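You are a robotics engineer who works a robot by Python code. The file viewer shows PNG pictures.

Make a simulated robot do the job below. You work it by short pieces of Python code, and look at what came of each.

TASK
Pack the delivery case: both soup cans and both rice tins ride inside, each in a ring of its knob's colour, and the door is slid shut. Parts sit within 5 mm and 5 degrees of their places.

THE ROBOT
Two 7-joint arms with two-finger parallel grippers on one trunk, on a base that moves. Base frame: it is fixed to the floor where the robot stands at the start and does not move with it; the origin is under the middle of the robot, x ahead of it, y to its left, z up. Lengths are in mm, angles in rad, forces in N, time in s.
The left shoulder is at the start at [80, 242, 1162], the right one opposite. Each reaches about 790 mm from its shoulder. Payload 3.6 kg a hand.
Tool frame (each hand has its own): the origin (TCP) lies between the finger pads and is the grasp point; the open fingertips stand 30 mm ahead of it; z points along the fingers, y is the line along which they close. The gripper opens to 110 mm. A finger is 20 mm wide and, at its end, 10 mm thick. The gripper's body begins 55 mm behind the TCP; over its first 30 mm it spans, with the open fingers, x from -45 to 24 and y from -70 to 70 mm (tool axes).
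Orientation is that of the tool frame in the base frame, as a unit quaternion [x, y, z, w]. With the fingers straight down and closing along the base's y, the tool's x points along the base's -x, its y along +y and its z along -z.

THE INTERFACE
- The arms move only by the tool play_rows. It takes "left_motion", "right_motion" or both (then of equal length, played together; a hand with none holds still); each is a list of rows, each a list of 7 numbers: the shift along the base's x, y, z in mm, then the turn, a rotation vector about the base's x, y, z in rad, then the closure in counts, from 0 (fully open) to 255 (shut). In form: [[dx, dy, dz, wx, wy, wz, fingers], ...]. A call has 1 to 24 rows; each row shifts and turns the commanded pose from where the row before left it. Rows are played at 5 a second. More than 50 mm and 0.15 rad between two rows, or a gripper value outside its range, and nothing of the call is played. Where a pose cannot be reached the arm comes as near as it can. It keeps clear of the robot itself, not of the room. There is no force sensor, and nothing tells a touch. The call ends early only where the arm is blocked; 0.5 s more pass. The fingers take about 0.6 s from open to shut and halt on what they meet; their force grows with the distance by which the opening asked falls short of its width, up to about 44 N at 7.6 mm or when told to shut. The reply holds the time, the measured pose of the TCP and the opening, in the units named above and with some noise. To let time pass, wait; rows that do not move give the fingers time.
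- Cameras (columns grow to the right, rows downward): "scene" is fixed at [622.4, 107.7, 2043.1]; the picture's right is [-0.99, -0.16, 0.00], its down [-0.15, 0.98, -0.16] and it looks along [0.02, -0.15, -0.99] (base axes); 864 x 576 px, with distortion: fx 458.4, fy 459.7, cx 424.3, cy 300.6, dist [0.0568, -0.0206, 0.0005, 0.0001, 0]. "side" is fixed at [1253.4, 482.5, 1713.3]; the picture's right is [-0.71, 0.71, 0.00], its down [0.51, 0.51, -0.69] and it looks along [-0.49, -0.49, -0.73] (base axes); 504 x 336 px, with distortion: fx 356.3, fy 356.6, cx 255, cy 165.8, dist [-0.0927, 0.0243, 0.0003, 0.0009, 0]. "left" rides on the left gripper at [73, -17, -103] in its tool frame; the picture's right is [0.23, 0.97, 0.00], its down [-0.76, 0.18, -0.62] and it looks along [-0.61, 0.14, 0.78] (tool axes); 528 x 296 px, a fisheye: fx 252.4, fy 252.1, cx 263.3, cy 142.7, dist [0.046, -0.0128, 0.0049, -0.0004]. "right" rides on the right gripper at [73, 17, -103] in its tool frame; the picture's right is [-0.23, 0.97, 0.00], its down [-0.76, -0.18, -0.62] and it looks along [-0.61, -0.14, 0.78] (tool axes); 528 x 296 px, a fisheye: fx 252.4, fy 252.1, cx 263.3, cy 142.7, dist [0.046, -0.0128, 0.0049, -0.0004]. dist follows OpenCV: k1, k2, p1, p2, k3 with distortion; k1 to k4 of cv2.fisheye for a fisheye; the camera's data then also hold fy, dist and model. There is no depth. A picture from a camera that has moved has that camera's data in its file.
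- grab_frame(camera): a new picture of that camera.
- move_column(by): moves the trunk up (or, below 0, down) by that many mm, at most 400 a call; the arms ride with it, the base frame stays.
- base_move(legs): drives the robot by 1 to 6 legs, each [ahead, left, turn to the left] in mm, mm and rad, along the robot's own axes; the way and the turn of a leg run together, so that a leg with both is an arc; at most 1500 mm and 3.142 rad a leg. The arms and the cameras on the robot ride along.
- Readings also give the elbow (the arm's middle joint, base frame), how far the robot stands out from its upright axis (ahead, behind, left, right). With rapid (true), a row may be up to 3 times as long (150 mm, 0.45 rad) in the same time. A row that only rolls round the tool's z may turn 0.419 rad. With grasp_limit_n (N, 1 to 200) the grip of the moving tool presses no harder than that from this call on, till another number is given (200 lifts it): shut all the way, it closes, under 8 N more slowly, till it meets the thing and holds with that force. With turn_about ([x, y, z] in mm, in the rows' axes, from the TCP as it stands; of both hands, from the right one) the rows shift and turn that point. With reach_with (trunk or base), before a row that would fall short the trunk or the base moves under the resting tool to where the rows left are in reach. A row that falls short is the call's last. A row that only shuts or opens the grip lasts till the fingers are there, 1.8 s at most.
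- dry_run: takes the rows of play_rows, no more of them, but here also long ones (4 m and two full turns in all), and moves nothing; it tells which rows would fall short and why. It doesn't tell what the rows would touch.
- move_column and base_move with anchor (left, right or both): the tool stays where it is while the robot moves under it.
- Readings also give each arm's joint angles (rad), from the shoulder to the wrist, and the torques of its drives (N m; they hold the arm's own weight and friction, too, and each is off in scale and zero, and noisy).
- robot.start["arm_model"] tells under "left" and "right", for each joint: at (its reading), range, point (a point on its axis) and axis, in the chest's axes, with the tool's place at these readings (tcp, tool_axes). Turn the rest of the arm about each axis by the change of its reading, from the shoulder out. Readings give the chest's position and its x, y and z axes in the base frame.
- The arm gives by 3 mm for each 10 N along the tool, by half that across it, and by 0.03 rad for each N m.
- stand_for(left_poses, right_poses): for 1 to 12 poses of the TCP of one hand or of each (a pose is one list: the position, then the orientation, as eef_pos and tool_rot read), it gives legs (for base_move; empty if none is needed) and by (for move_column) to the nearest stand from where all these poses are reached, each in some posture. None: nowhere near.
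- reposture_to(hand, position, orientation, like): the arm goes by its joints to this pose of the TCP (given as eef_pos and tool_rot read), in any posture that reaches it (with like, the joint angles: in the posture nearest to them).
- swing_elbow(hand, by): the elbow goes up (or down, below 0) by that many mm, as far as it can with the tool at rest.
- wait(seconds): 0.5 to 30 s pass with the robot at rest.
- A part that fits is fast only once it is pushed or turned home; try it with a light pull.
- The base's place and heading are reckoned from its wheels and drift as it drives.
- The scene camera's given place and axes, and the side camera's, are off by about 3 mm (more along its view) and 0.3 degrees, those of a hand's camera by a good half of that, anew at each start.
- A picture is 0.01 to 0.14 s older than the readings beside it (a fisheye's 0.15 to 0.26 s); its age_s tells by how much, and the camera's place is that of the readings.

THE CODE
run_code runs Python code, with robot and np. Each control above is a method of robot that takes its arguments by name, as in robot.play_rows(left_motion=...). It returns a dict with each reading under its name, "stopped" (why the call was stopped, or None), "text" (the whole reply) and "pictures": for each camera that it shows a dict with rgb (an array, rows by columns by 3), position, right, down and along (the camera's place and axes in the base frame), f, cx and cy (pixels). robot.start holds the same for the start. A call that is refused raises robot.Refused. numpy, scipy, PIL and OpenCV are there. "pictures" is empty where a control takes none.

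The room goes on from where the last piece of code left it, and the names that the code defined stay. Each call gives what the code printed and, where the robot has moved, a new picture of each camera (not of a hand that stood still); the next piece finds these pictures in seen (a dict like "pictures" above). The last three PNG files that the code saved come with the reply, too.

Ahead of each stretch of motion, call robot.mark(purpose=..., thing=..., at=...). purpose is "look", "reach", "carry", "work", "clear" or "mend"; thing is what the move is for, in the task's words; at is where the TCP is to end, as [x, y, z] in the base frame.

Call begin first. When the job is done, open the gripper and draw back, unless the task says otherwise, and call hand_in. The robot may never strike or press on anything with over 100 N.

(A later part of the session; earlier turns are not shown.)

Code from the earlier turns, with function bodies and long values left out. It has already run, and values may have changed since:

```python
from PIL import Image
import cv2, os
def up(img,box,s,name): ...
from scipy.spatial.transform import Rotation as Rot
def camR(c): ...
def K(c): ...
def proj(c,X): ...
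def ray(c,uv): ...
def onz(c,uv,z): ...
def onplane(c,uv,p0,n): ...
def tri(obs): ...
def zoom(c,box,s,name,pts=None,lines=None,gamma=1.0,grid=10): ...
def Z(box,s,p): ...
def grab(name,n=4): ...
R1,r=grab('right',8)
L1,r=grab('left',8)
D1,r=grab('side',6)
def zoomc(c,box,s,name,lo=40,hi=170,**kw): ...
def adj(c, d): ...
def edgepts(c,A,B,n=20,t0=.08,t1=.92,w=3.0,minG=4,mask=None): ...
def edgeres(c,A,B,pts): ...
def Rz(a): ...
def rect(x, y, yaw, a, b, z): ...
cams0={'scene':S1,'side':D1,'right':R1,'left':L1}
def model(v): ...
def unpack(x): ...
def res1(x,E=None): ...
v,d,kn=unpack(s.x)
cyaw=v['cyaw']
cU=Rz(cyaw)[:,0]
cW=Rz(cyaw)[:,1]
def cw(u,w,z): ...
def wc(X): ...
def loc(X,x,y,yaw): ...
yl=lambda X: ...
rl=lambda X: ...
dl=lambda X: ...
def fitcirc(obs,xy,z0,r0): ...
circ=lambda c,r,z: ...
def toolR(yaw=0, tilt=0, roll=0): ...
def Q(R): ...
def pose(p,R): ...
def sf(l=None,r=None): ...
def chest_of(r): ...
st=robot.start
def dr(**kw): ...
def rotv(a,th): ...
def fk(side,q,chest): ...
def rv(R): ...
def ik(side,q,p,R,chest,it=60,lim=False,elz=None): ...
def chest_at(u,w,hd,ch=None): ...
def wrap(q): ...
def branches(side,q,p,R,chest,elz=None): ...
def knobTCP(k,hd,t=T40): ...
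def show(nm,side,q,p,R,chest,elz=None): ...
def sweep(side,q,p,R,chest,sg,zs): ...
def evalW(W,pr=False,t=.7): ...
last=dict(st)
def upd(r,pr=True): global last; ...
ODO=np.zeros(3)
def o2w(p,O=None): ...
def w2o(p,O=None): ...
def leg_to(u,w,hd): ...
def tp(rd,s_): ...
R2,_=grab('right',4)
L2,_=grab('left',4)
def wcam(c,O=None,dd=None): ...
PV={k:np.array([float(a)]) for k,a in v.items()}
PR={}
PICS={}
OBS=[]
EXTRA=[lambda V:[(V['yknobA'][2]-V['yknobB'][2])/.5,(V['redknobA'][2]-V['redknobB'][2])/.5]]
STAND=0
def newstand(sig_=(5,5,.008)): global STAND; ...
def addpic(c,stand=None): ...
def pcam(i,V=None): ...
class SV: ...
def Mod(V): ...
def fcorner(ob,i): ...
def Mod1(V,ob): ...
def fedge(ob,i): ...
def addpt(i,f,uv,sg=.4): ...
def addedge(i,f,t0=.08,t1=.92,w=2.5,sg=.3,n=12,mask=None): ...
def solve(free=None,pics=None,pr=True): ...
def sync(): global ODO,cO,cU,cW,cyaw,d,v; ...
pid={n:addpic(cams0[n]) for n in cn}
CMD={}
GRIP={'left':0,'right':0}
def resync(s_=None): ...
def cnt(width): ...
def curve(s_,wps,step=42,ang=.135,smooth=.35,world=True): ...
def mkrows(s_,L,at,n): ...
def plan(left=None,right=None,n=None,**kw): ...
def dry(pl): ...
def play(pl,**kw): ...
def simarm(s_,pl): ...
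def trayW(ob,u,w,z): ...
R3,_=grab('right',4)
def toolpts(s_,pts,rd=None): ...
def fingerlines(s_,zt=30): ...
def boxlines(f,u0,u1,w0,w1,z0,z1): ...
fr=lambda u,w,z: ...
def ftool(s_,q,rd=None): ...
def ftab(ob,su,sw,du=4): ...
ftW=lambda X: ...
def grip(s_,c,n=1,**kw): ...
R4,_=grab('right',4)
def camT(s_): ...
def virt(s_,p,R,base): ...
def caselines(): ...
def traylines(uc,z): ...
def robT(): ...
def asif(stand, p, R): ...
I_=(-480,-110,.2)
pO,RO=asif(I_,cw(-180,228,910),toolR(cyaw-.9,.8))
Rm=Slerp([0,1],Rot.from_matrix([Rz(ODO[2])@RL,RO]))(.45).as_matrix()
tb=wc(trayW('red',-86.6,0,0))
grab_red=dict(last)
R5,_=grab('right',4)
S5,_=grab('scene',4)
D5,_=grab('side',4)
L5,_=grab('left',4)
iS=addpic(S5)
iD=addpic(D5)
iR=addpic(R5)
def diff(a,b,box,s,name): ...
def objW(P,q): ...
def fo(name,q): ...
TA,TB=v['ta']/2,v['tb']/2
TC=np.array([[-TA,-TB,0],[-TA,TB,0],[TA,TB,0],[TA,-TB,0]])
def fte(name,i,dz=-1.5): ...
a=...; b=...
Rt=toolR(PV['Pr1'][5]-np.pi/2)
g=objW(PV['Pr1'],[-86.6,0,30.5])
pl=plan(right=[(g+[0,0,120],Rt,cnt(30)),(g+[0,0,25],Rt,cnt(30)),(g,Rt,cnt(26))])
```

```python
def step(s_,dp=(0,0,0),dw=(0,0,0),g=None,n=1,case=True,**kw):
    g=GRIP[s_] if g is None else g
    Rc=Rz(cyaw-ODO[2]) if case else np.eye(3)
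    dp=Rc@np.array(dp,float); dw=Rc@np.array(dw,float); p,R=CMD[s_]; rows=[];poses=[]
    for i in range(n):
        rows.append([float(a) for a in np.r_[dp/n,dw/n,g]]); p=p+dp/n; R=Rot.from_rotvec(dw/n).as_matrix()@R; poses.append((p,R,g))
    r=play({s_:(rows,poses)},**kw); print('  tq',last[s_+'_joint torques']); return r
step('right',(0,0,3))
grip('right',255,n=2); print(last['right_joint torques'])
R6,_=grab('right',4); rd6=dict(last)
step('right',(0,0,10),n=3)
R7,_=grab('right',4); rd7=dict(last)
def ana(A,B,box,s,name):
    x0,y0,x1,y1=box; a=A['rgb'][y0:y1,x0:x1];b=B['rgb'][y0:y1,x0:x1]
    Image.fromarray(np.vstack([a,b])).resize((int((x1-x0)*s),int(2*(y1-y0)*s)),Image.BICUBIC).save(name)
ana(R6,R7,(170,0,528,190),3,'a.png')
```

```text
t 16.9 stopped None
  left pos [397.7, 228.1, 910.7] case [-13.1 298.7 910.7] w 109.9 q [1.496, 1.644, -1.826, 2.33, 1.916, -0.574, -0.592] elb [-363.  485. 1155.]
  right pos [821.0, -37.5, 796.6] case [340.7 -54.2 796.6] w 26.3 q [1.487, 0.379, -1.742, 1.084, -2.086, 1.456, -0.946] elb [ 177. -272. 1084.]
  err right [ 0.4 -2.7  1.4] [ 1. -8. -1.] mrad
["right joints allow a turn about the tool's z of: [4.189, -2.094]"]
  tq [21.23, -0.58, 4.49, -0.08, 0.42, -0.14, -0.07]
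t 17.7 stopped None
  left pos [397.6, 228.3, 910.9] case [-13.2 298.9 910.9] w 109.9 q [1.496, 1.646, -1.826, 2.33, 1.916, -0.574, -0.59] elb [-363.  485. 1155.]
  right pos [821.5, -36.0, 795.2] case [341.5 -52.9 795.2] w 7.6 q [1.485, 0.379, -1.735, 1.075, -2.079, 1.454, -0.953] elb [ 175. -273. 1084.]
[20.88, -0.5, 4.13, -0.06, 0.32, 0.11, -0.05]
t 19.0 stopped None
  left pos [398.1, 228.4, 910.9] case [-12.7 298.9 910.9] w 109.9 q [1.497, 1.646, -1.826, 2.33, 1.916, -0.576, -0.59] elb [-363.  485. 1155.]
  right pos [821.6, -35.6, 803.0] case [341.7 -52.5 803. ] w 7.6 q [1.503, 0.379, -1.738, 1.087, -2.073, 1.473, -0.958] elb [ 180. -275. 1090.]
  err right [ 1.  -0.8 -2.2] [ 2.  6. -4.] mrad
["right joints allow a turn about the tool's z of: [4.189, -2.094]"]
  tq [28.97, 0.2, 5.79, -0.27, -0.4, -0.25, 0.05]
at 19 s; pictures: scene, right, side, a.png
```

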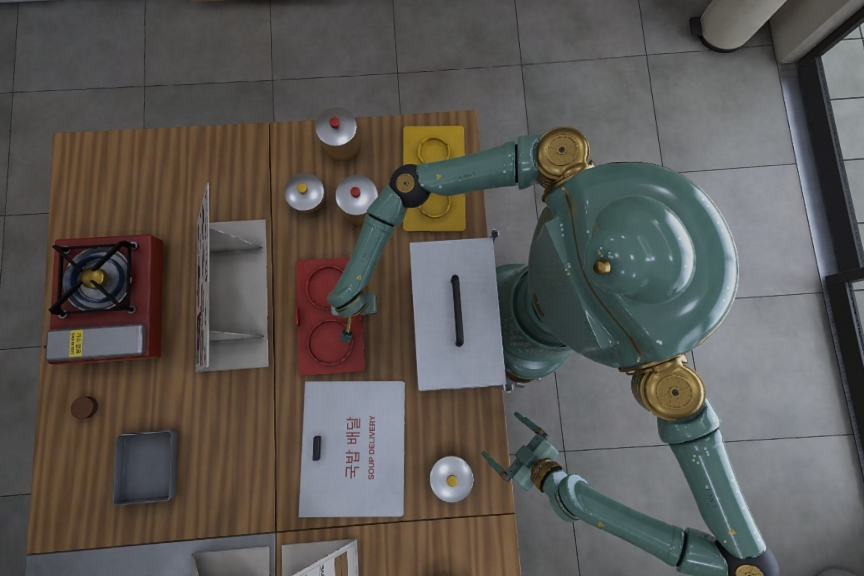

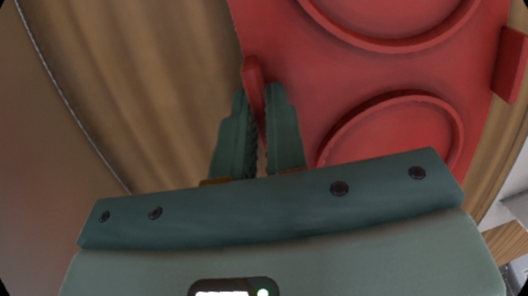

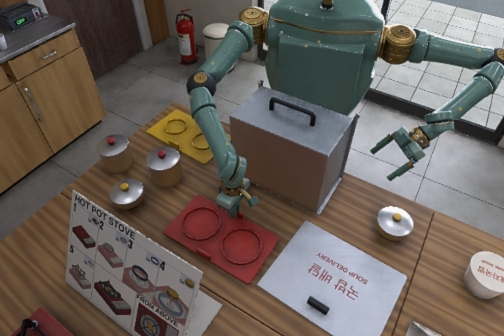

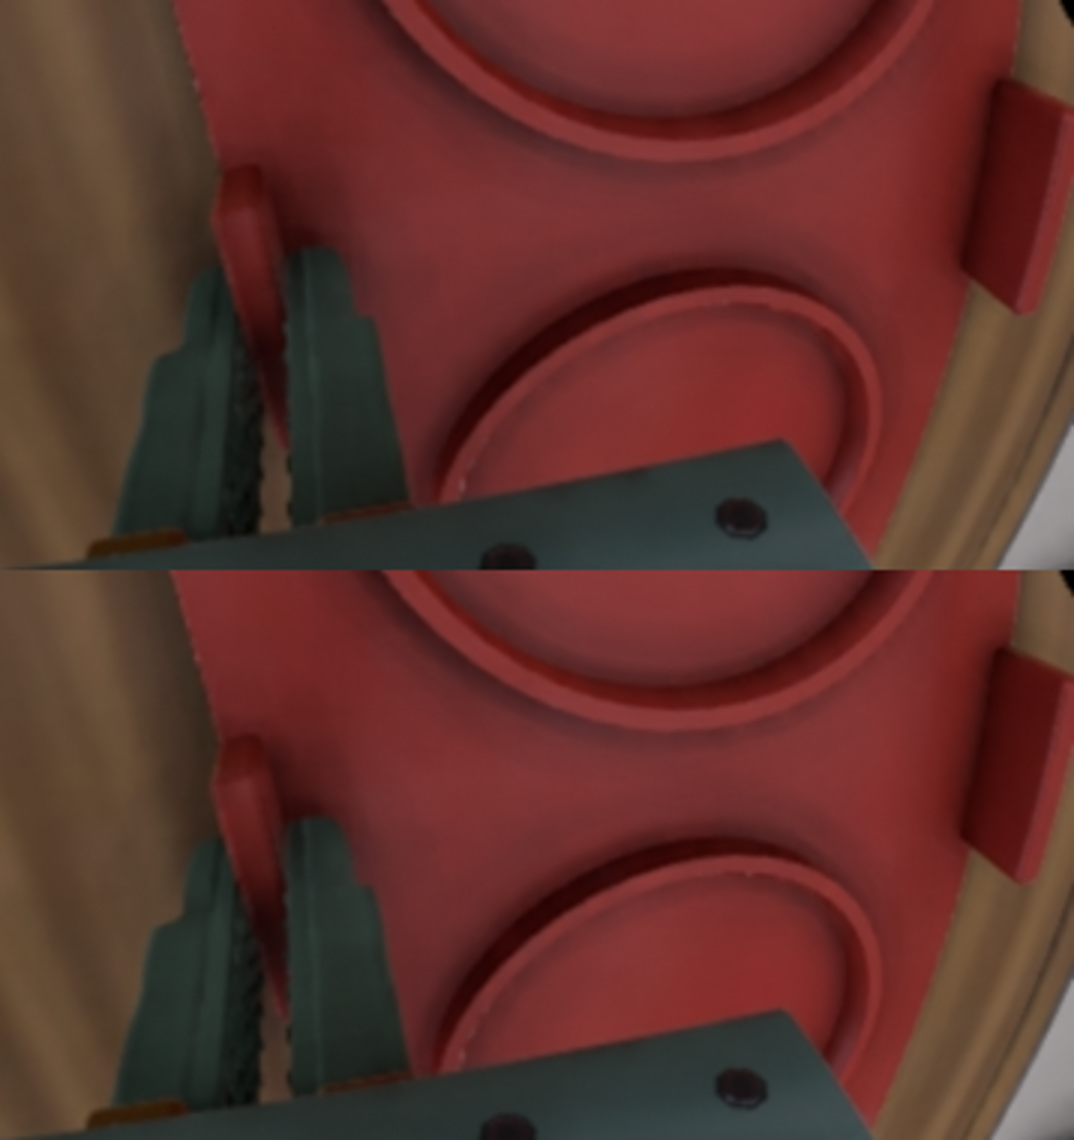

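```python
robot.mark(purpose='carry',thing='red tray',at=[float(a) for a in w2o(cw(-88,0,800))])
step('right',(0,0,25),n=4)
R8,_=grab('right',4); rd8=dict(last)
def shift(A,B,box):
    x0,y0,x1,y1=box; f=lambda c:cv2.GaussianBlur(c['rgb'][...,0].astype(np.float32),(0,0),.8)
    a=f(A)[y0:y1,x0:x1]; Wm=np.array([[1,0,x0],[0,1,y0]],np.float32)
    try:
        cc,Wm=cv2.findTransformECC(a,f(B),Wm,cv2.MOTION_TRANSLATION,(3,100,1e-6),None,1); return np.round([Wm[0,2]-x0,Wm[1,2]-y0,cc],2)
    except Exception as e: return None
for nm,A,B in(('6-7',R6,R7),('7-8',R7,R8),('4-6',R4,R6)):
    print(nm,'ring far',shift(A,B,(400,82,470,135)),'ring2',shift(A,B,(330,20,440,65)),'tab',shift(A,B,(246,52,262,80)))
ana(R7,R8,(170,0,528,190),3,'a.png')
```

```text
t 20.1 stopped None
  left pos [398.1, 228.4, 910.8] case [-12.7 298.9 910.8] w 109.9 q [1.496, 1.646, -1.826, 2.33, 1.916, -0.576, -0.59] elb [-363.  485. 1155.]
  right pos [820.7, -34.7, 828.2] case [341.1 -51.4 828.2] w 7.6 q [1.553, 0.401, -1.74, 1.14, -2.066, 1.52, -0.953] elb [ 185. -282. 1106.]
  err right [ 0.1  0.1 -2. ] [ 2.  6. -4.] mrad
["right joints allow a turn about the tool's z of: [4.189, -2.094]"]
  tq [28.14, -0.22, 6.22, -0.56, -0.23, -0.11, -0.04]
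6-7 ring far [ 0.17 -0.23  1.  ] ring2 [-0.19 -0.26  1.  ] tab [-0.1  -0.21  0.98]
7-8 ring far [ 0.01 -0.11  1.  ] ring2 [-0.26 -0.01  0.99] tab [-0.04  0.09  0.98]
4-6 ring far [ 0.22 -2.67  0.99] ring2 [ 0.6  -3.65  0.99] tab [-0.65 -3.94  0.98]
at 20 s; pictures: scene, right, side, a.png
```

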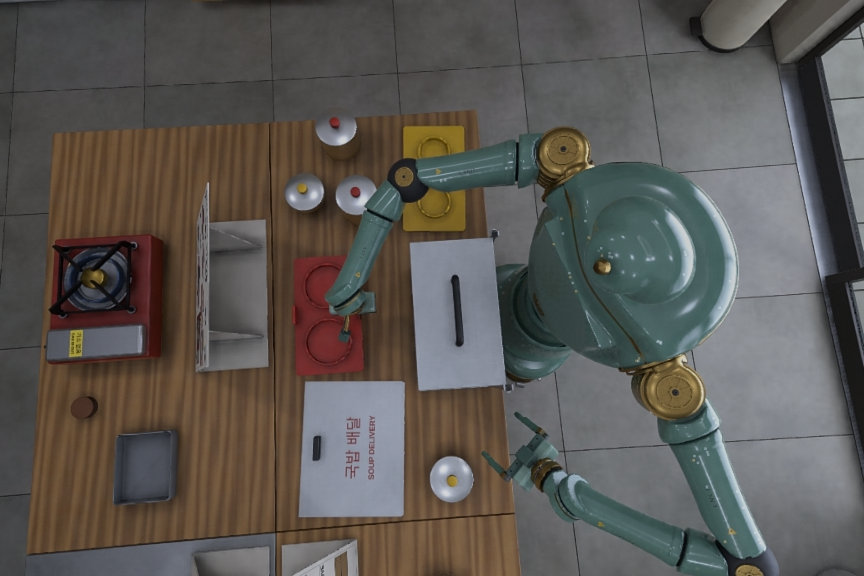

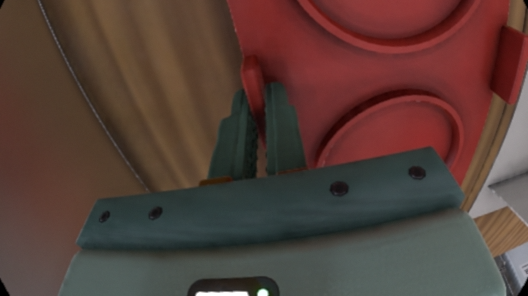

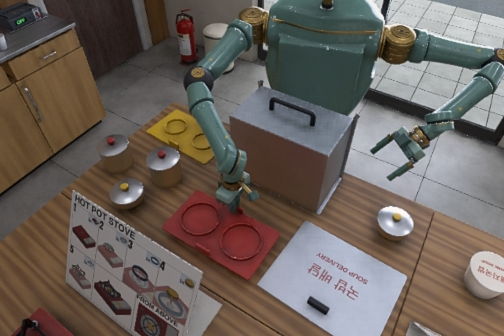

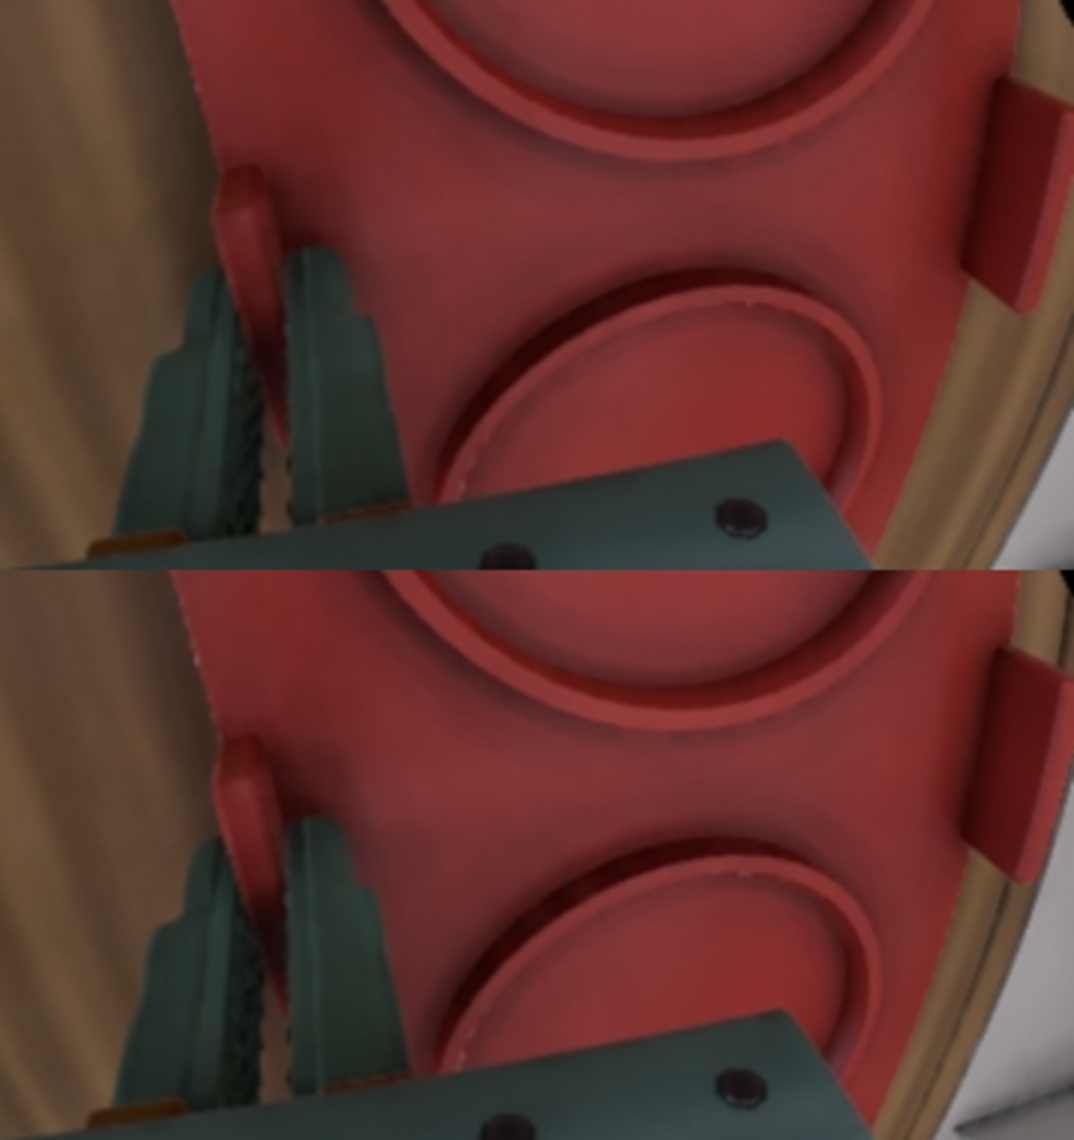

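```python
def mkrows(s_,L,at,n):
    wts=np.ones(n)
    if n>=12: wts[:3]=[.3,.6,.85]; wts[-3:]=[.85,.55,.25]
    elif n>=4: wts[0]=.55; wts[-1]=.35; wts[-2]=.75
    ss=np.cumsum(wts)/wts.sum()*L; p,R=CMD[s_]; rows=[]; poses=[]
    for s in ss:
        p2,R2_,g=at(min(s,L)); rows.append([float(a) for a in np.r_[p2-p,rv(R2_@R.T),g]]); p,R=p2,R2_; poses.append((p,R,g))
    return rows,poses
def plan(left=None,right=None,n=None,**kw):
    cv={s_:curve(s_,w_,**kw) for s_,w_ in(('left',left),('right',right)) if w_}
    L=max(c[0] for c in cv.values()); N=int(np.ceil(L)) if L<=3 else int(np.ceil(L+1.35))
    N=max(N,n or 1)
    if N>=12: N=max(N,int(np.ceil(L+2.6)))
    return {s_:mkrows(s_,*cv[s_],N) for s_ in cv}
pl=plan(right=[(cw(325,-50,1135),None)],n=20); r=play(pl); print(last['right_joint torques'])
R9,_=grab('right',3)
def creep(A,B): print('ring far',shift(A,B,(400,82,470,135)),'ring2',shift(A,B,(330,20,440,65)),'tab',shift(A,B,(246,52,262,80)))
creep(R8,R9)
```

```text
t 24.5 stopped None
  left pos [398.1, 228.3, 910.8] case [-12.7 298.8 910.8] w 109.9 q [1.496, 1.644, -1.826, 2.33, 1.916, -0.574, -0.59] elb [-363.  485. 1155.]
  right pos [804.4, -36.7, 1132.9] case [ 324.7  -49.8 1132.9] w 7.6 q [2.157, 0.417, -1.768, 1.208, -1.906, 2.077, -1.199] elb [ 165. -291. 1278.]
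  err right [-0.3  0.2 -2.1] [ 2.  6. -4.] mrad
["right joints allow a turn about the tool's z of: [4.538, -1.745]"]
[27.1, -0.17, 6.07, -2.38, -0.32, -0.18, 0.0]
ring far [-0.14 -0.17  0.99] ring2 [-0.45 -0.47  0.97] tab [-0.5  -0.88  0.97]
at 25 s; pictures: scene, right, side
```

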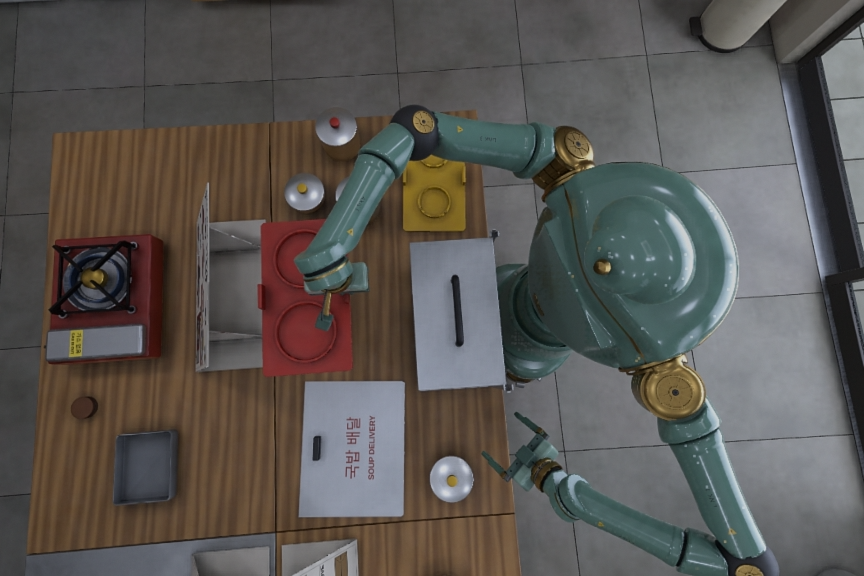

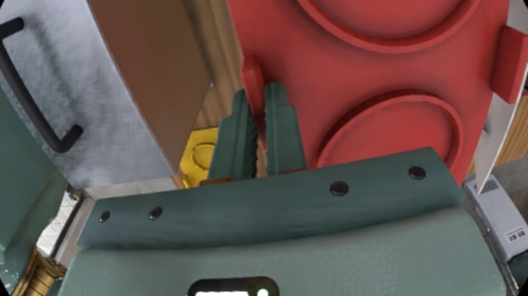

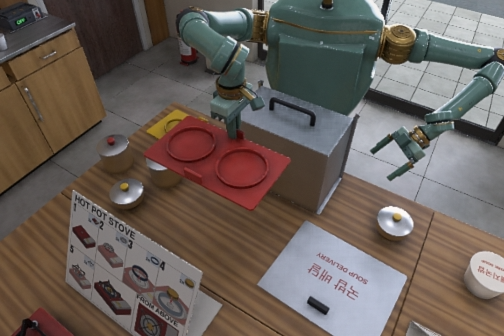

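```python
S9,_=grab('scene',4); D9,_=grab('side',4); rd9=dict(last)
iS=addpic(S9); iD=addpic(D9); iR=addpic(R9)
p,R=tp(last,'right'); p=o2w(p)
PV['Pr2']=np.r_[p+Rz(.226)@[86.6,1,-33],0,0.012,.224]
for it in range(2):
    OBS[:]=[o for o in OBS if o[1] not in(iS,iD,iR)]
    for i,es in((iS,[(0,.66,.95),(1,.1,.9),(2,.62,.95),(2,.05,.38),(3,.05,.45)]),(iD,[(0,.05,.3),(0,.64,.95),(1,.1,.9),(3,.1,.9),(2,.62,.95),(2,.05,.38)]),(iR,[(0,.6,.72),(2,.62,.85),(2,.3,.4)])):
        for e,a,b in es: print(addedge(i,fte('Pr2',e),a,b,w=3.5 if it==0 else 1.8),end=' ')
    _=solve(free=['Pr2','pn%d'%iR],pics=[iS,iD,iR])
def Pmat(P): return Rz(P[5])@Rot.from_rotvec([P[3],P[4],0]).as_matrix()
Rw=Rz(ODO[2])@R
HT=(Rw.T@(PV['Pr2'][:3]-p),Rw.T@Pmat(PV['Pr2'])); print(HT[0],rv(HT[1]@np.linalg.inv(toolR(-np.pi/2).T)))
def tl(P,r=60.5):
    L=[objW(P,np.vstack([TC,TC[:1]]))]+[objW(P,[[r*np.cos(a),w+r*np.sin(a),6] for a in np.linspace(0,2*np.pi,25)]) for w in(77,-77)]
    for su in(1,-1): L+=[objW(P,[[su*TA,-25,21],[su*TA,25,21],[su*(TA-8),25,21],[su*(TA-8),-25,21],[su*TA,-25,21]])]
    return L
zoom(pcam(iD),(135,105,300,220),6.5,'a.png',lines=tl(PV['Pr2']))
zoom(pcam(iR),(170,0,528,200),3.2,'b.png',lines=tl(PV['Pr2']),grid=20,gamma=.8)
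```

```text
12 12 12 12 12 7 12 12 11 11 9 7 11 4 cost 20.9 n 152
Pr2 [ 887.6911  -16.8587 1098.6178    0.0012    0.0138    0.2274] +- [0.25  0.304 0.4   0.002 0.005 0.002] | 
12 12 12 12 12 7 12 12 11 10 8 7 11 3 cost 20.0 n 149
Pr2 [ 887.714   -16.8499 1098.6161    0.0009    0.0148    0.2274] +- [0.249 0.303 0.399 0.002 0.005 0.002] | 
[ 2.93 86.68 33.83] [ 0.01 -0.   -0.01]
at 25 s; pictures: a.png, b.png
```

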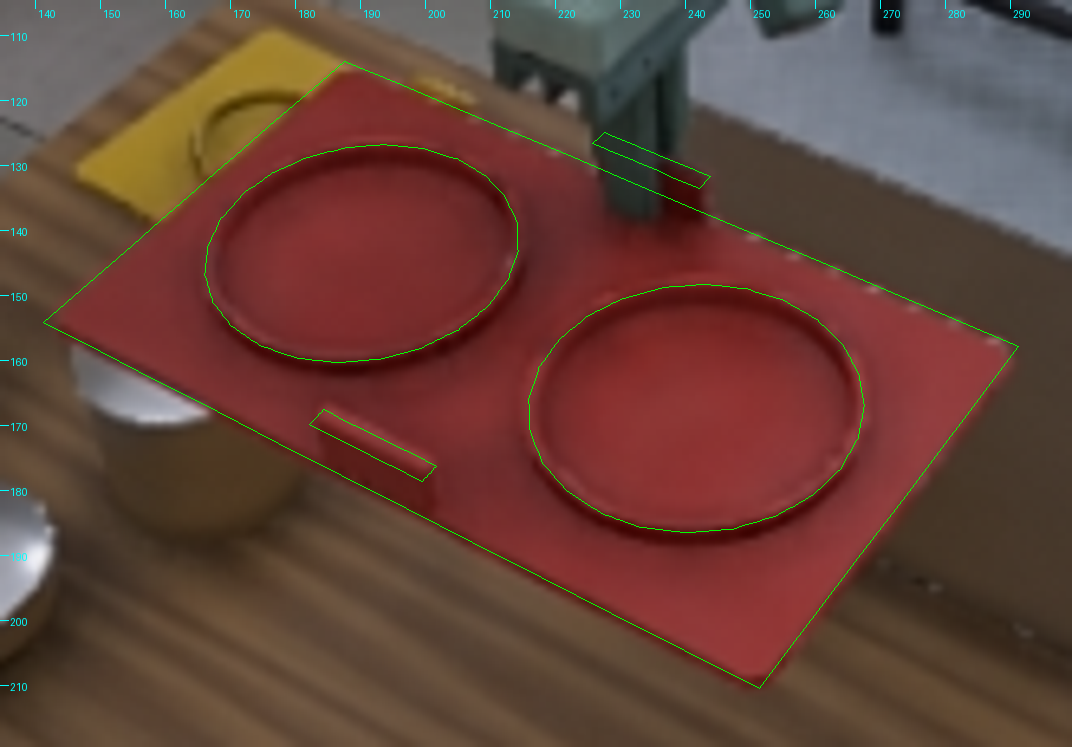

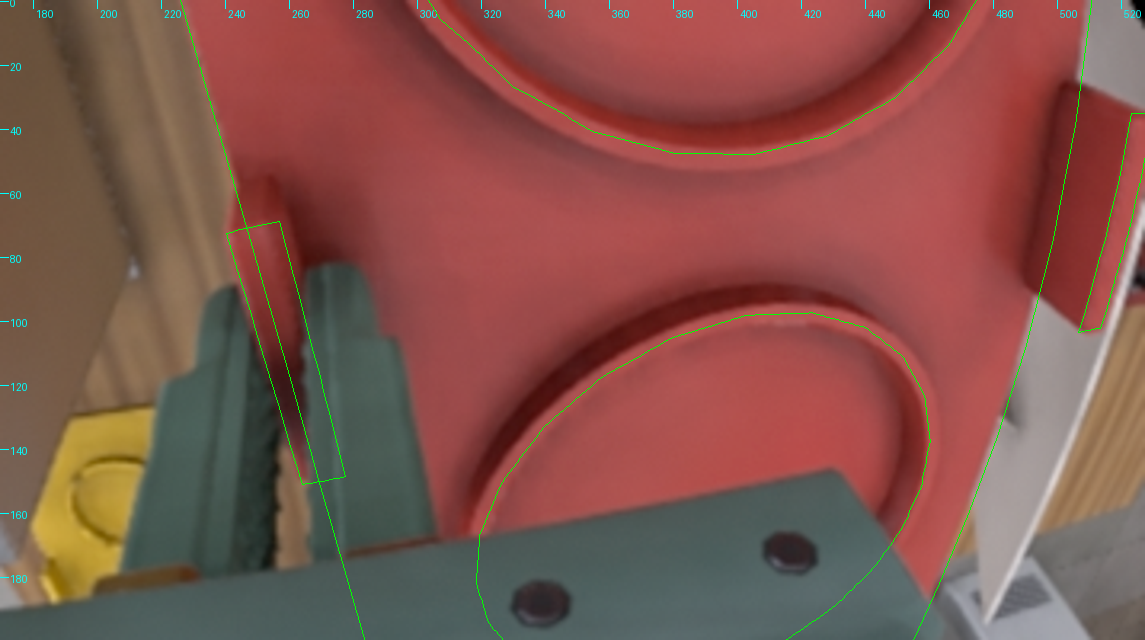

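```python
lg=leg_to(*I_); print(lg)
r=upd(robot.base_move(legs=[lg])); print(last['robot x, y, heading']); newstand(); sync(); resync()
R10,_=grab('right',3); L10,_=grab('left',6); creep(R9,R10)
zoom(wcam(L10),(60,0,400,180),4,'a.png',lines=caselines(),grid=20,gamma=.8)
```

```text
[-209.72247704998156, 8.55389807774039, -0.10536161273497324]
t 26.7 stopped None
  left pos [247.6, 120.0, 911.9] case [-183.5  226.5  911.9] w 109.9 q [1.496, 1.646, -1.826, 2.33, 1.916, -0.574, -0.59] elb [-513.  446. 1151.]
  right pos [625.7, -185.2, 1131.6] case [ 117.5 -154.9 1131.6] w 7.6 q [2.157, 0.417, -1.768, 1.206, -1.906, 2.077, -1.199] elb [ -65. -379. 1280.]
[36.1, -279.2, 0.433]
ring far [-0.16 -0.29  0.98] ring2 [ 0.04 -0.13  0.97] tab [-0.65 -0.47  0.98]
at 27 s; pictures: scene, right, left, side, a.png
```

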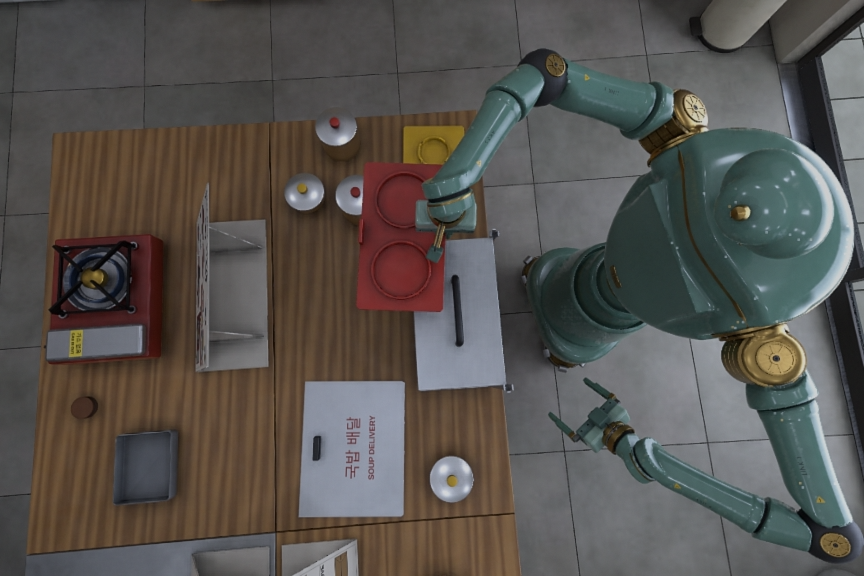

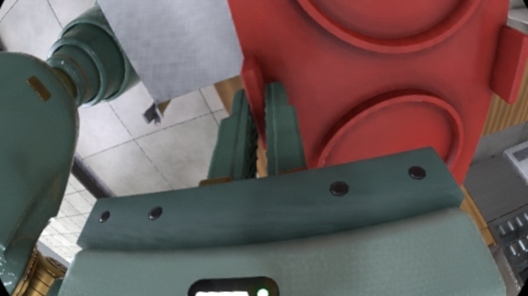

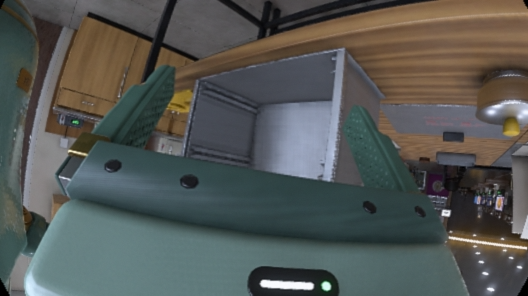

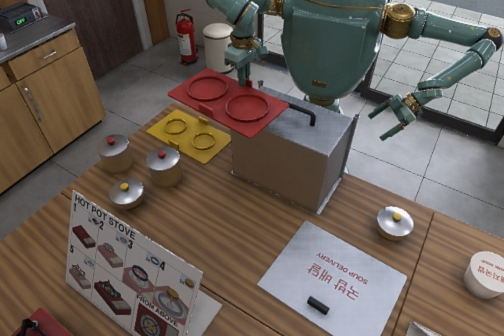

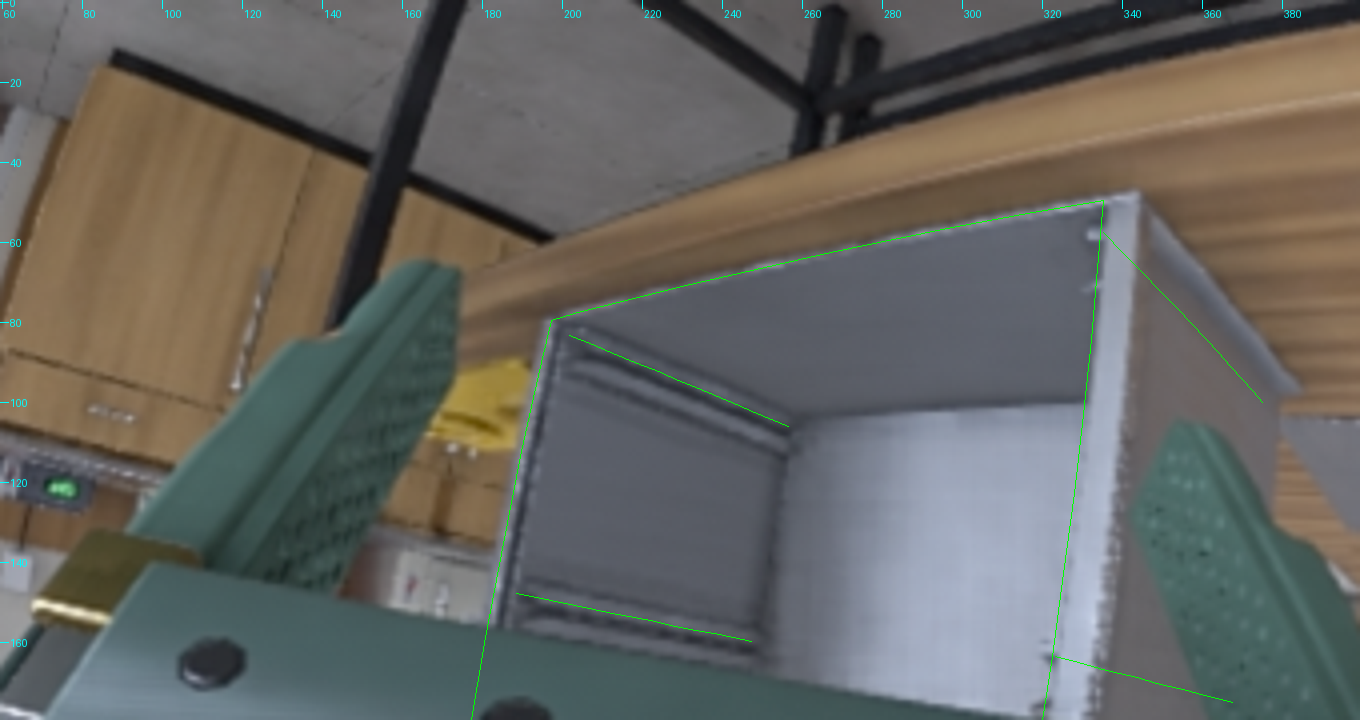

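```python
S10,_=grab('scene',3); D10,_=grab('side',3); rd10=dict(last)
iS=addpic(S10); iD=addpic(D10); iR=addpic(R10); iL=addpic(L10); iL10=iL
def fheld(rd,s_,H,q,stand=None):
    p,R=tp(rd,s_); X=p+(np.array(q,float)@H[1].T+H[0])@R.T; k='odo%d'%(STAND if stand is None else stand)
    return lambda V:np.array([o2w(x,V[k]) for x in np.atleast_2d(X)])
for it in range(2):
    OBS[:]=[o for o in OBS if o[1] not in(iS,iD,iR,iL)]
    for i,es in((iS,[(0,.7,.95),(1,.1,.9),(2,.62,.95),(2,.05,.38),(3,.05,.7)]),(iD,[(0,.05,.3),(0,.64,.95),(1,.1,.9),(3,.1,.9),(2,.62,.95),(2,.05,.38)])):
        for e,a,b in es: print(addedge(i,fheld(rd10,'right',HT,TC[[e,(e+1)%4]]+[0,0,-1.5]),a,b,w=3.5 if it==0 else 1.8,sg=.5),end=' ')
    for e,a,b in[(0,.03,.35),(3,.6,.97)]: print(addedge(iR,fedge('case',e),a,b,w=4 if it==0 else 2),end=' ')
    _=solve(free=['odo2','pn%d'%iR],pics=[iS,iD,iR])
def rot180(name): Image.open(name).rotate(180).save(name)
zoomc(wcam(L10),(178,70,268,172),11,'a.png',40,150)
zoomc(wcam(L10),(305,40,365,182),8,'b.png',60,220)
zoom(wcam(R10),(90,0,250,140),7,'c.png',lines=[np.vstack([Mod1(PV,'case'),Mod1(PV,'case')[:1]])])
```

```text
12 12 12 12 12 7 12 10 9 12 10 11 7 cost 15.2 n 149
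odo2 [-0.0002 -1.8666 -0.0104] +- [0.5 0.9 0. ] | 
12 12 12 12 12 8 12 10 12 12 10 11 9 cost 13.7 n 155
odo2 [-0.063  -2.0741 -0.0094] +- [0.5 0.9 0. ] |
at 27 s; pictures: a.png, b.png, c.png
```

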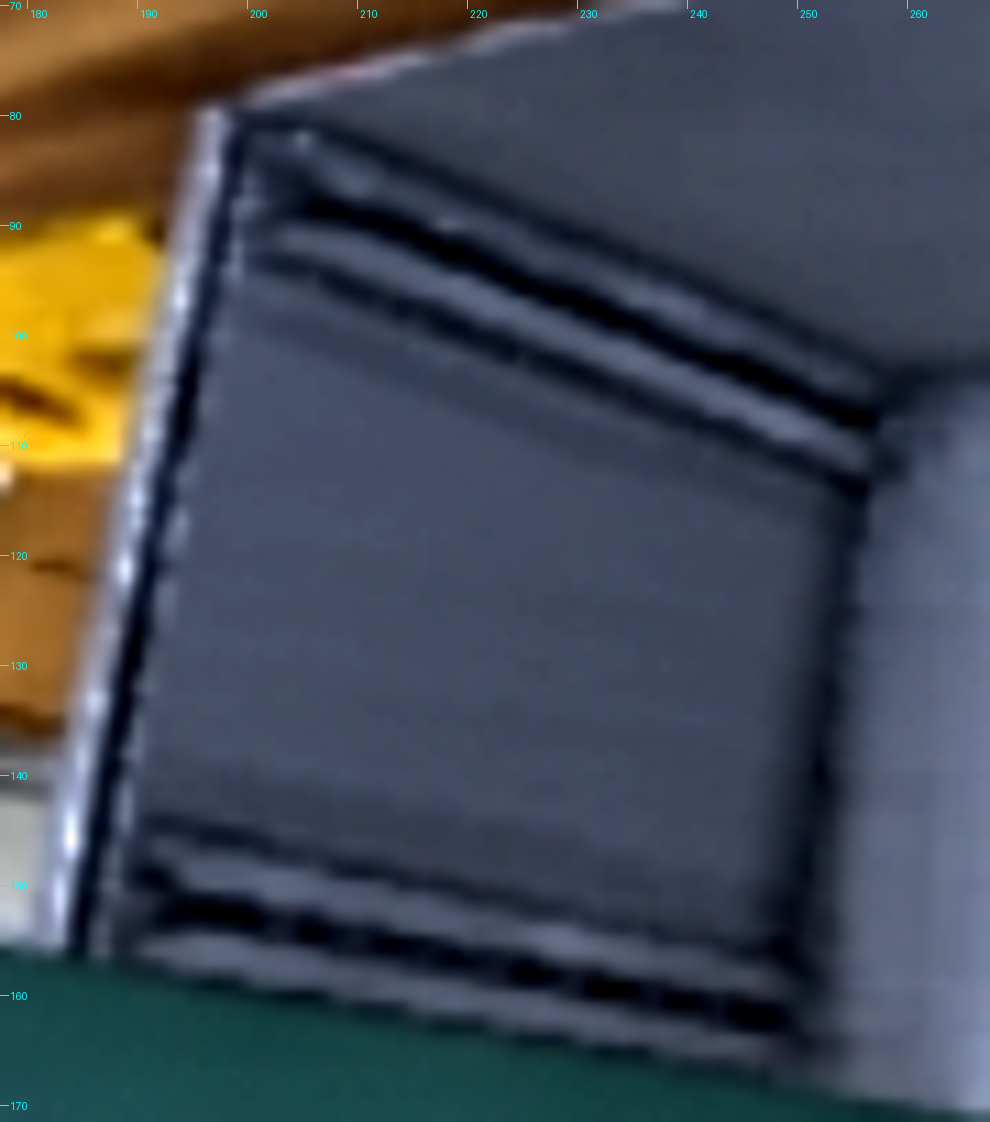

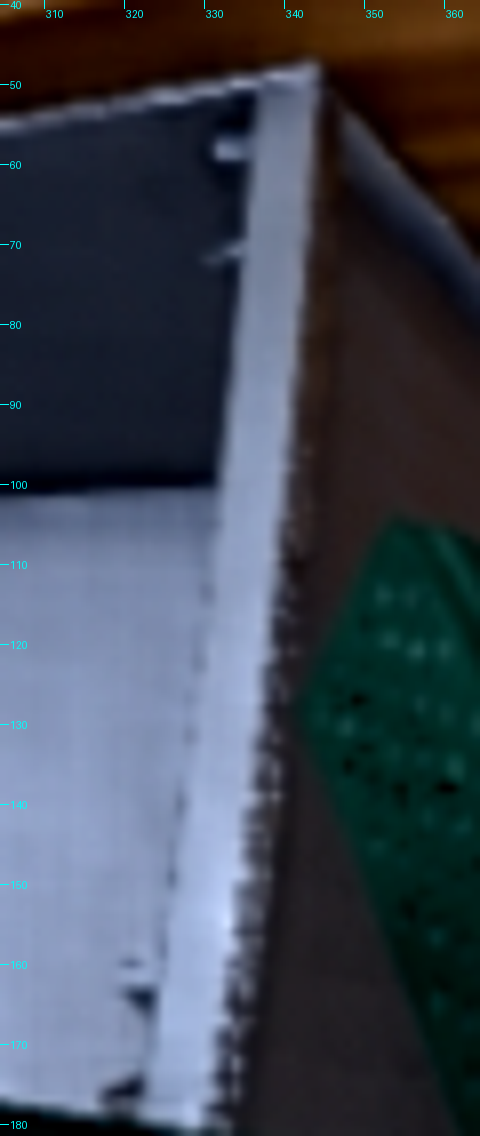

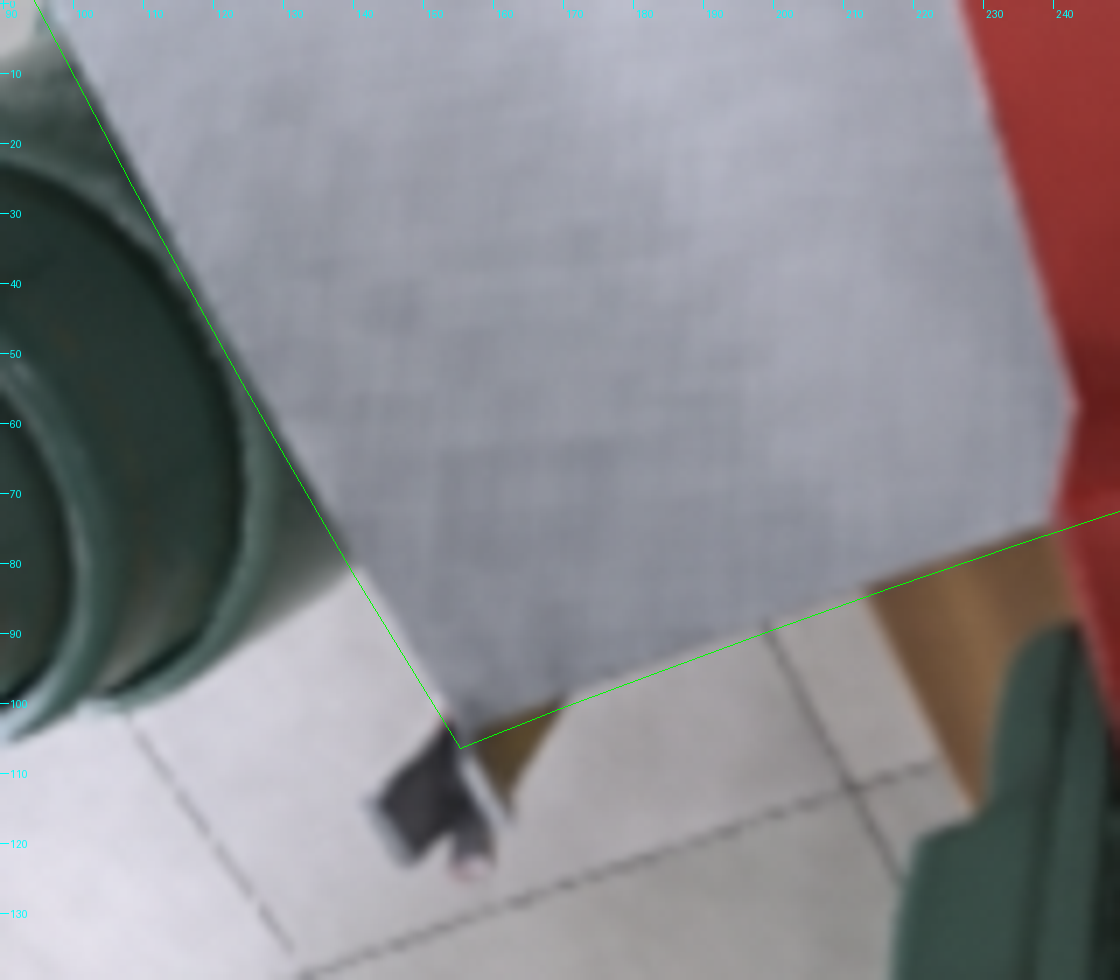

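```python
c=pcam(iL10); bA=(178,70); bB=(305,40)
for w in(-152,-157,-163):
    print(w,'upper',[wc(onplane(c,Z(bA,11,p),cw(0,w,0),cW)).round(1) for p in[(210,912),(500,963),(780,1012)]],'lower',[wc(onplane(c,Z(bA,11,p),cw(0,w,0),cW)).round(1) for p in[(350,212),(600,312),(850,412)]])
w=-154
print('upper rails edges',[wc(onplane(c,Z(bA,11,p),cw(0,w,0),cW)).round(1) for p in[(500,900),(500,948),(500,978),(500,1020)]])
print('lower rails edges',[wc(onplane(c,Z(bA,11,p),cw(0,w,0),cW)).round(1) for p in[(600,243),(600,295),(600,328),(600,365)]])
print('mouths',[wc(onplane(c,Z(bA,11,p),cw(0,w,0),cW)).round(1) for p in[(302,138),(275,235),(150,845),(130,945)]])
for u in(2,6,10): print(u,'left tips',[wc(onplane(c,Z(bB,8,p),cw(u,0,0),cU)).round(1) for p in[(215,148),(208,263),(122,965),(102,1098)]])
print('left lip',[wc(onplane(c,Z(bB,8,p),cw(-8,0,0),cU)).round(1) for p in[(258,100),(317,100),(318,64),(215,520),(280,520),(150,1050),(215,1050)]])
print('right lip',[wc(onplane(c,Z(bA,11,p),cw(-8,0,0),cU)).round(1) for p in[(195,110),(225,110),(50,900),(78,900)]])
print('floor front',[wc(onplane(c,Z(bA,11,p),cw(-8,0,0),cU)).round(1) for p in[(350,72),(600,12)]], 'back floor',[wc(onplane(c,p,cw(189,0,0),cU)).round(1) for p in[(264,103.8),(325,100.5)]])
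c0=pcam(pid['right'])
def tri_line(obs):
    # line along cU: find (w,z)
    A=[];b=[]
    for c,uv in obs:
        r=ray(c,uv); r=np.array([r@cW,r[2]]); o=wc(c['position'])[1:]; n=np.array([-r[1],r[0]])/np.linalg.norm(r); A.append(n); b.append(n@o)
    return np.linalg.lstsq(np.array(A),np.array(b),rcond=None)[0]
print('R upper slot',tri_line([(c,Z(bA,11,(500,963))),(c0,Z((215,60),9,(400,620)))]),'R lower slot',tri_line([(c,Z(bA,11,(600,312))),(c0,Z((215,60),9,(530,470)))]))
```

```text
-152 upper [array([  20.7, -152. ,  918.5]), array([  94.7, -152. ,  917.3]), array([ 179.3, -152. ,  916.1])] lower [array([  20.7, -152. ,  774.5]), array([  89.1, -152. ,  774.3]), array([ 168.6, -152. ,  773.5])]
-157 upper [array([  23.8, -157. ,  918.4]), array([  98.6, -157. ,  917.1]), array([ 184.2, -157. ,  916. ])] lower [array([  23.8, -157. ,  772.8]), array([  93. , -157. ,  772.6]), array([ 173.4, -157. ,  771.8])]
-163 upper [array([  27.6, -163. ,  918.2]), array([ 103.4, -163. ,  917. ]), array([ 190. , -163. ,  915.8])] lower [array([  27.6, -163. ,  770.8]), array([  97.7, -163. ,  770.6]), array([ 179.1, -163. ,  769.8])]
upper rails edges [array([  93.3, -154. ,  904. ]), array([  95.6, -154. ,  914.1]), array([  97. , -154. ,  920.4]), array([  98.9, -154. ,  929.3])]
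lower rails edges [array([  86.9, -154. ,  758.8]), array([  89.8, -154. ,  769.9]), array([  91.5, -154. ,  777. ]), array([  93.5, -154. ,  784.9])]
mouths [array([   6.9, -154. ,  763. ]), array([   5.7, -154. ,  784.2]), array([   5.6, -154. ,  908.1]), array([   5.2, -154. ,  927.8])]
2 left tips [array([  2. , 154.9, 767.9]), array([  2. , 155.7, 789.9]), array([  2. , 155.4, 908.3]), array([  2. , 155.4, 929.4])]
6 left tips [array([  6. , 152.6, 765.6]), array([  6. , 153.4, 787.8]), array([  6. , 153.2, 908. ]), array([  6. , 153.1, 929.3])]
10 left tips [array([ 10. , 150.3, 763.2]), array([ 10. , 151.1, 785.8]), array([ 10. , 150.9, 907.6]), array([ 10. , 150.8, 929.3])]
left lip [array([ -8. , 168. , 765.9]), array([ -8. , 178.9, 767.7]), array([ -8. , 178.7, 760.9]), array([ -8. , 167.5, 839.3]), array([ -8. , 178.7, 839.7]), array([ -8. , 168.1, 921.4]), array([ -8. , 178.8, 920.2])]
right lip [array([  -8. , -173.4,  759.2]), array([  -8. , -161.1,  761.2]), array([  -8. , -164.9,  922. ]), array([  -8. , -154. ,  921.2])]
floor front [array([  -8. , -117.6,  760.2]), array([ -8. , -43.9, 761. ])] back floor [array([ 189. , -140.7,  759.2]), array([189. ,  42.1, 761.2])]
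R upper slot [-150.62  917.34] R lower slot [-146.95  775.97]
at 27 s; pictures: none, as the robot has not moved
```

```python
TT={'right':[],'left':[]}
for s_,c,rd in[('right',R1,st),('right',R4,grab_red),('right',R6,rd6),('right',R7,rd7),('right',R8,rd8),('right',R9,rd9),('right',R10,rd10),('left',L1,st),('left',L10,rd10)]:
    p,R=tp(rd,s_); a=R.T@(c['position']-p); Rc=camR(c)@R; TT[s_].append((a,Rc)); print(s_,a,(1000*rv(Rc@TT[s_][0][1].T)).round(1))
```

```text
right [  71.41   14.99 -104.19] [0. 0. 0.]
right [  72.01   18.75 -102.7 ] [ 1.5  2.2 -0.9]
right [  70.66   17.8  -104.48] [0.7 3.1 0.9]
right [  71.62   16.19 -105.04] [ 1.2 -0.8  0.6]
right [  70.41   17.88 -102.65] [-1.  -0.2  0.5]
right [  70.3    16.11 -102.25] [-1.8 -1.2  2.5]
right [  71.41   16.43 -104.25] [1.6 1.3 0.1]
left [  72.8   -19.4  -101.85] [0. 0. 0.]
left [  74.77  -17.68 -102.59] [ 1.5  0.4 -0.3]
at 27 s; pictures: none, as the robot has not moved
```

```python
MOUNT={'right':np.array([71.3,16.6,-103.6]),'left':np.array([73.5,-18.1,-102.5])}
def orth(Mx): u,s,vt=np.linalg.svd(Mx); return u@vt
MROT={s_:orth(np.mean([t[1] for t in TT[s_]],0)) for s_ in TT}
def rebase(c,p,R=None):
    s_=c['name']; Rc=MROT[s_].T@camR(c); Rt_=Rc.T if R is None else orth(.35*Rc.T+.65*R)
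    c['position']=np.array(p,float)+Rt_@MOUNT[s_]; c['right'],c['down'],c['along']=MROT[s_]@Rt_.T; return c
for c,rd in[(R1,st),(L1,st),(R9,rd9),(R10,rd10),(L10,rd10)]: rebase(c,*tp(rd,c['name']))
rebase(L2,[572.0,176.3,1190.1]); rebase(R2,[632.4,-128.9,1158.8]); rebase(R3,[818.5,-33.4,881.2]); rebase(R5,[818.9,-34.5,1142.9]); rebase(L5,[397.7,228.9,910.5])
_grab=grab
def grab(name,n=4):
    c,r=_grab(name,n)
    if name in('left','right'): rebase(c,*tp(last,name))
    return c,r
PNS=np.array([.35,.35,.35,.001,.001,.001])
for k in PR:
    if k.startswith('pn'): PR[k]=(np.zeros(6),PNS); PV[k]=np.zeros(6)
def addpic(c,stand=None):
    i=len(PICS); PICS[i]=(c,STAND if stand is None else stand)
    if c['name'] in('left','right'): PV['pn%d'%i]=np.zeros(6); PR['pn%d'%i]=(np.zeros(6),PNS)
    return i
# finger ties, straight in the tool frame
def toolcam(s_,V,base):
    c=dict(base); c['position']=MOUNT[s_]; c['right'],c['down'],c['along']=MROT[s_]; return adj(c,V['cam_'+s_])
PV['ftip']=np.array([30.]); PR['ftip']=(np.array([30.5]),np.array([1.]))
FING={'left':[((10,-55),(174.5,66.2)),((-10,-55),(173.5,94.5)),((10,55),(353.7,104.2)),((-10,55),(341.7,127.9))],
      'right':[((10,-55),(171.5,106.5)),((-10,-55),(182.5,128.8)),((10,55),(352.8,68.5)),((-10,55),(353.5,96.2))]}
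def fingres(V): return np.concatenate([(proj(toolcam(s_,V,cams0[s_]),[[a,b,V['ftip'][0]] for (a,b),uv in FING[s_]])-[uv for q,uv in FING[s_]]).ravel()/1.2 for s_ in FING])
EXTRA.append(fingres)
def fcase(q):
    def f(V):
        g=SV(V); qq=np.array(q(g) if callable(q) else q,float); return qq@Rz(g['cyaw']).T+np.array([g['cx'],g['cy'],0])-Rz(g['cyaw'])[:,0]*g['ca']/2
    return f
for k,a,s_ in[('lipu',-7.,3),('lipo',177.,4),('lipi',165.,4),('zfl',760.,3)]: PV[k]=np.array([a]); PR[k]=(np.array([a]),np.array([s_*1.]))
def frontlines(V=PV):
    L=[fcase(lambda g:[[g['lipu'],sg*g[k],g['zfl']],[g['lipu'],sg*g[k],1026]])(V) for sg in(1,-1) for k in('lipo','lipi')]
    L.append(fcase(lambda g:[[g['lipu'],-177,g['zfl']],[g['lipu'],177,g['zfl']]])(V))
    for z in(775,918):
        for sg in(1,-1): L.append([cw(6,sg*153,z),cw(189,sg*153,z)])
    return L
_=solve(free=['cam_left','cam_right','ftip'],pics=[pid['left'],pid['right']])
zoomc(pcam(iL10),(175,40,355,182),6.5,'a.png',30,220,lines=frontlines())
zoomc(pcam(pid['right']),(210,0,510,180),4.5,'b.png',30,220,lines=frontlines())
```

```text
cost 22.5 n 214
cam_left [-0.7805  2.4661  0.1476 -0.001   0.0007 -0.001 ] +- [0.4 0.6 0.4 0.  0.  0. ] | cam_right [-0.6763 -1.7492  2.0125 -0.0026  0.001  -0.0004] +- [0.5 0.6 0.5 0.  0.  0. ] | ftip [31.4] +- [0.8] |
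at 27 s; pictures: a.png, b.png
```

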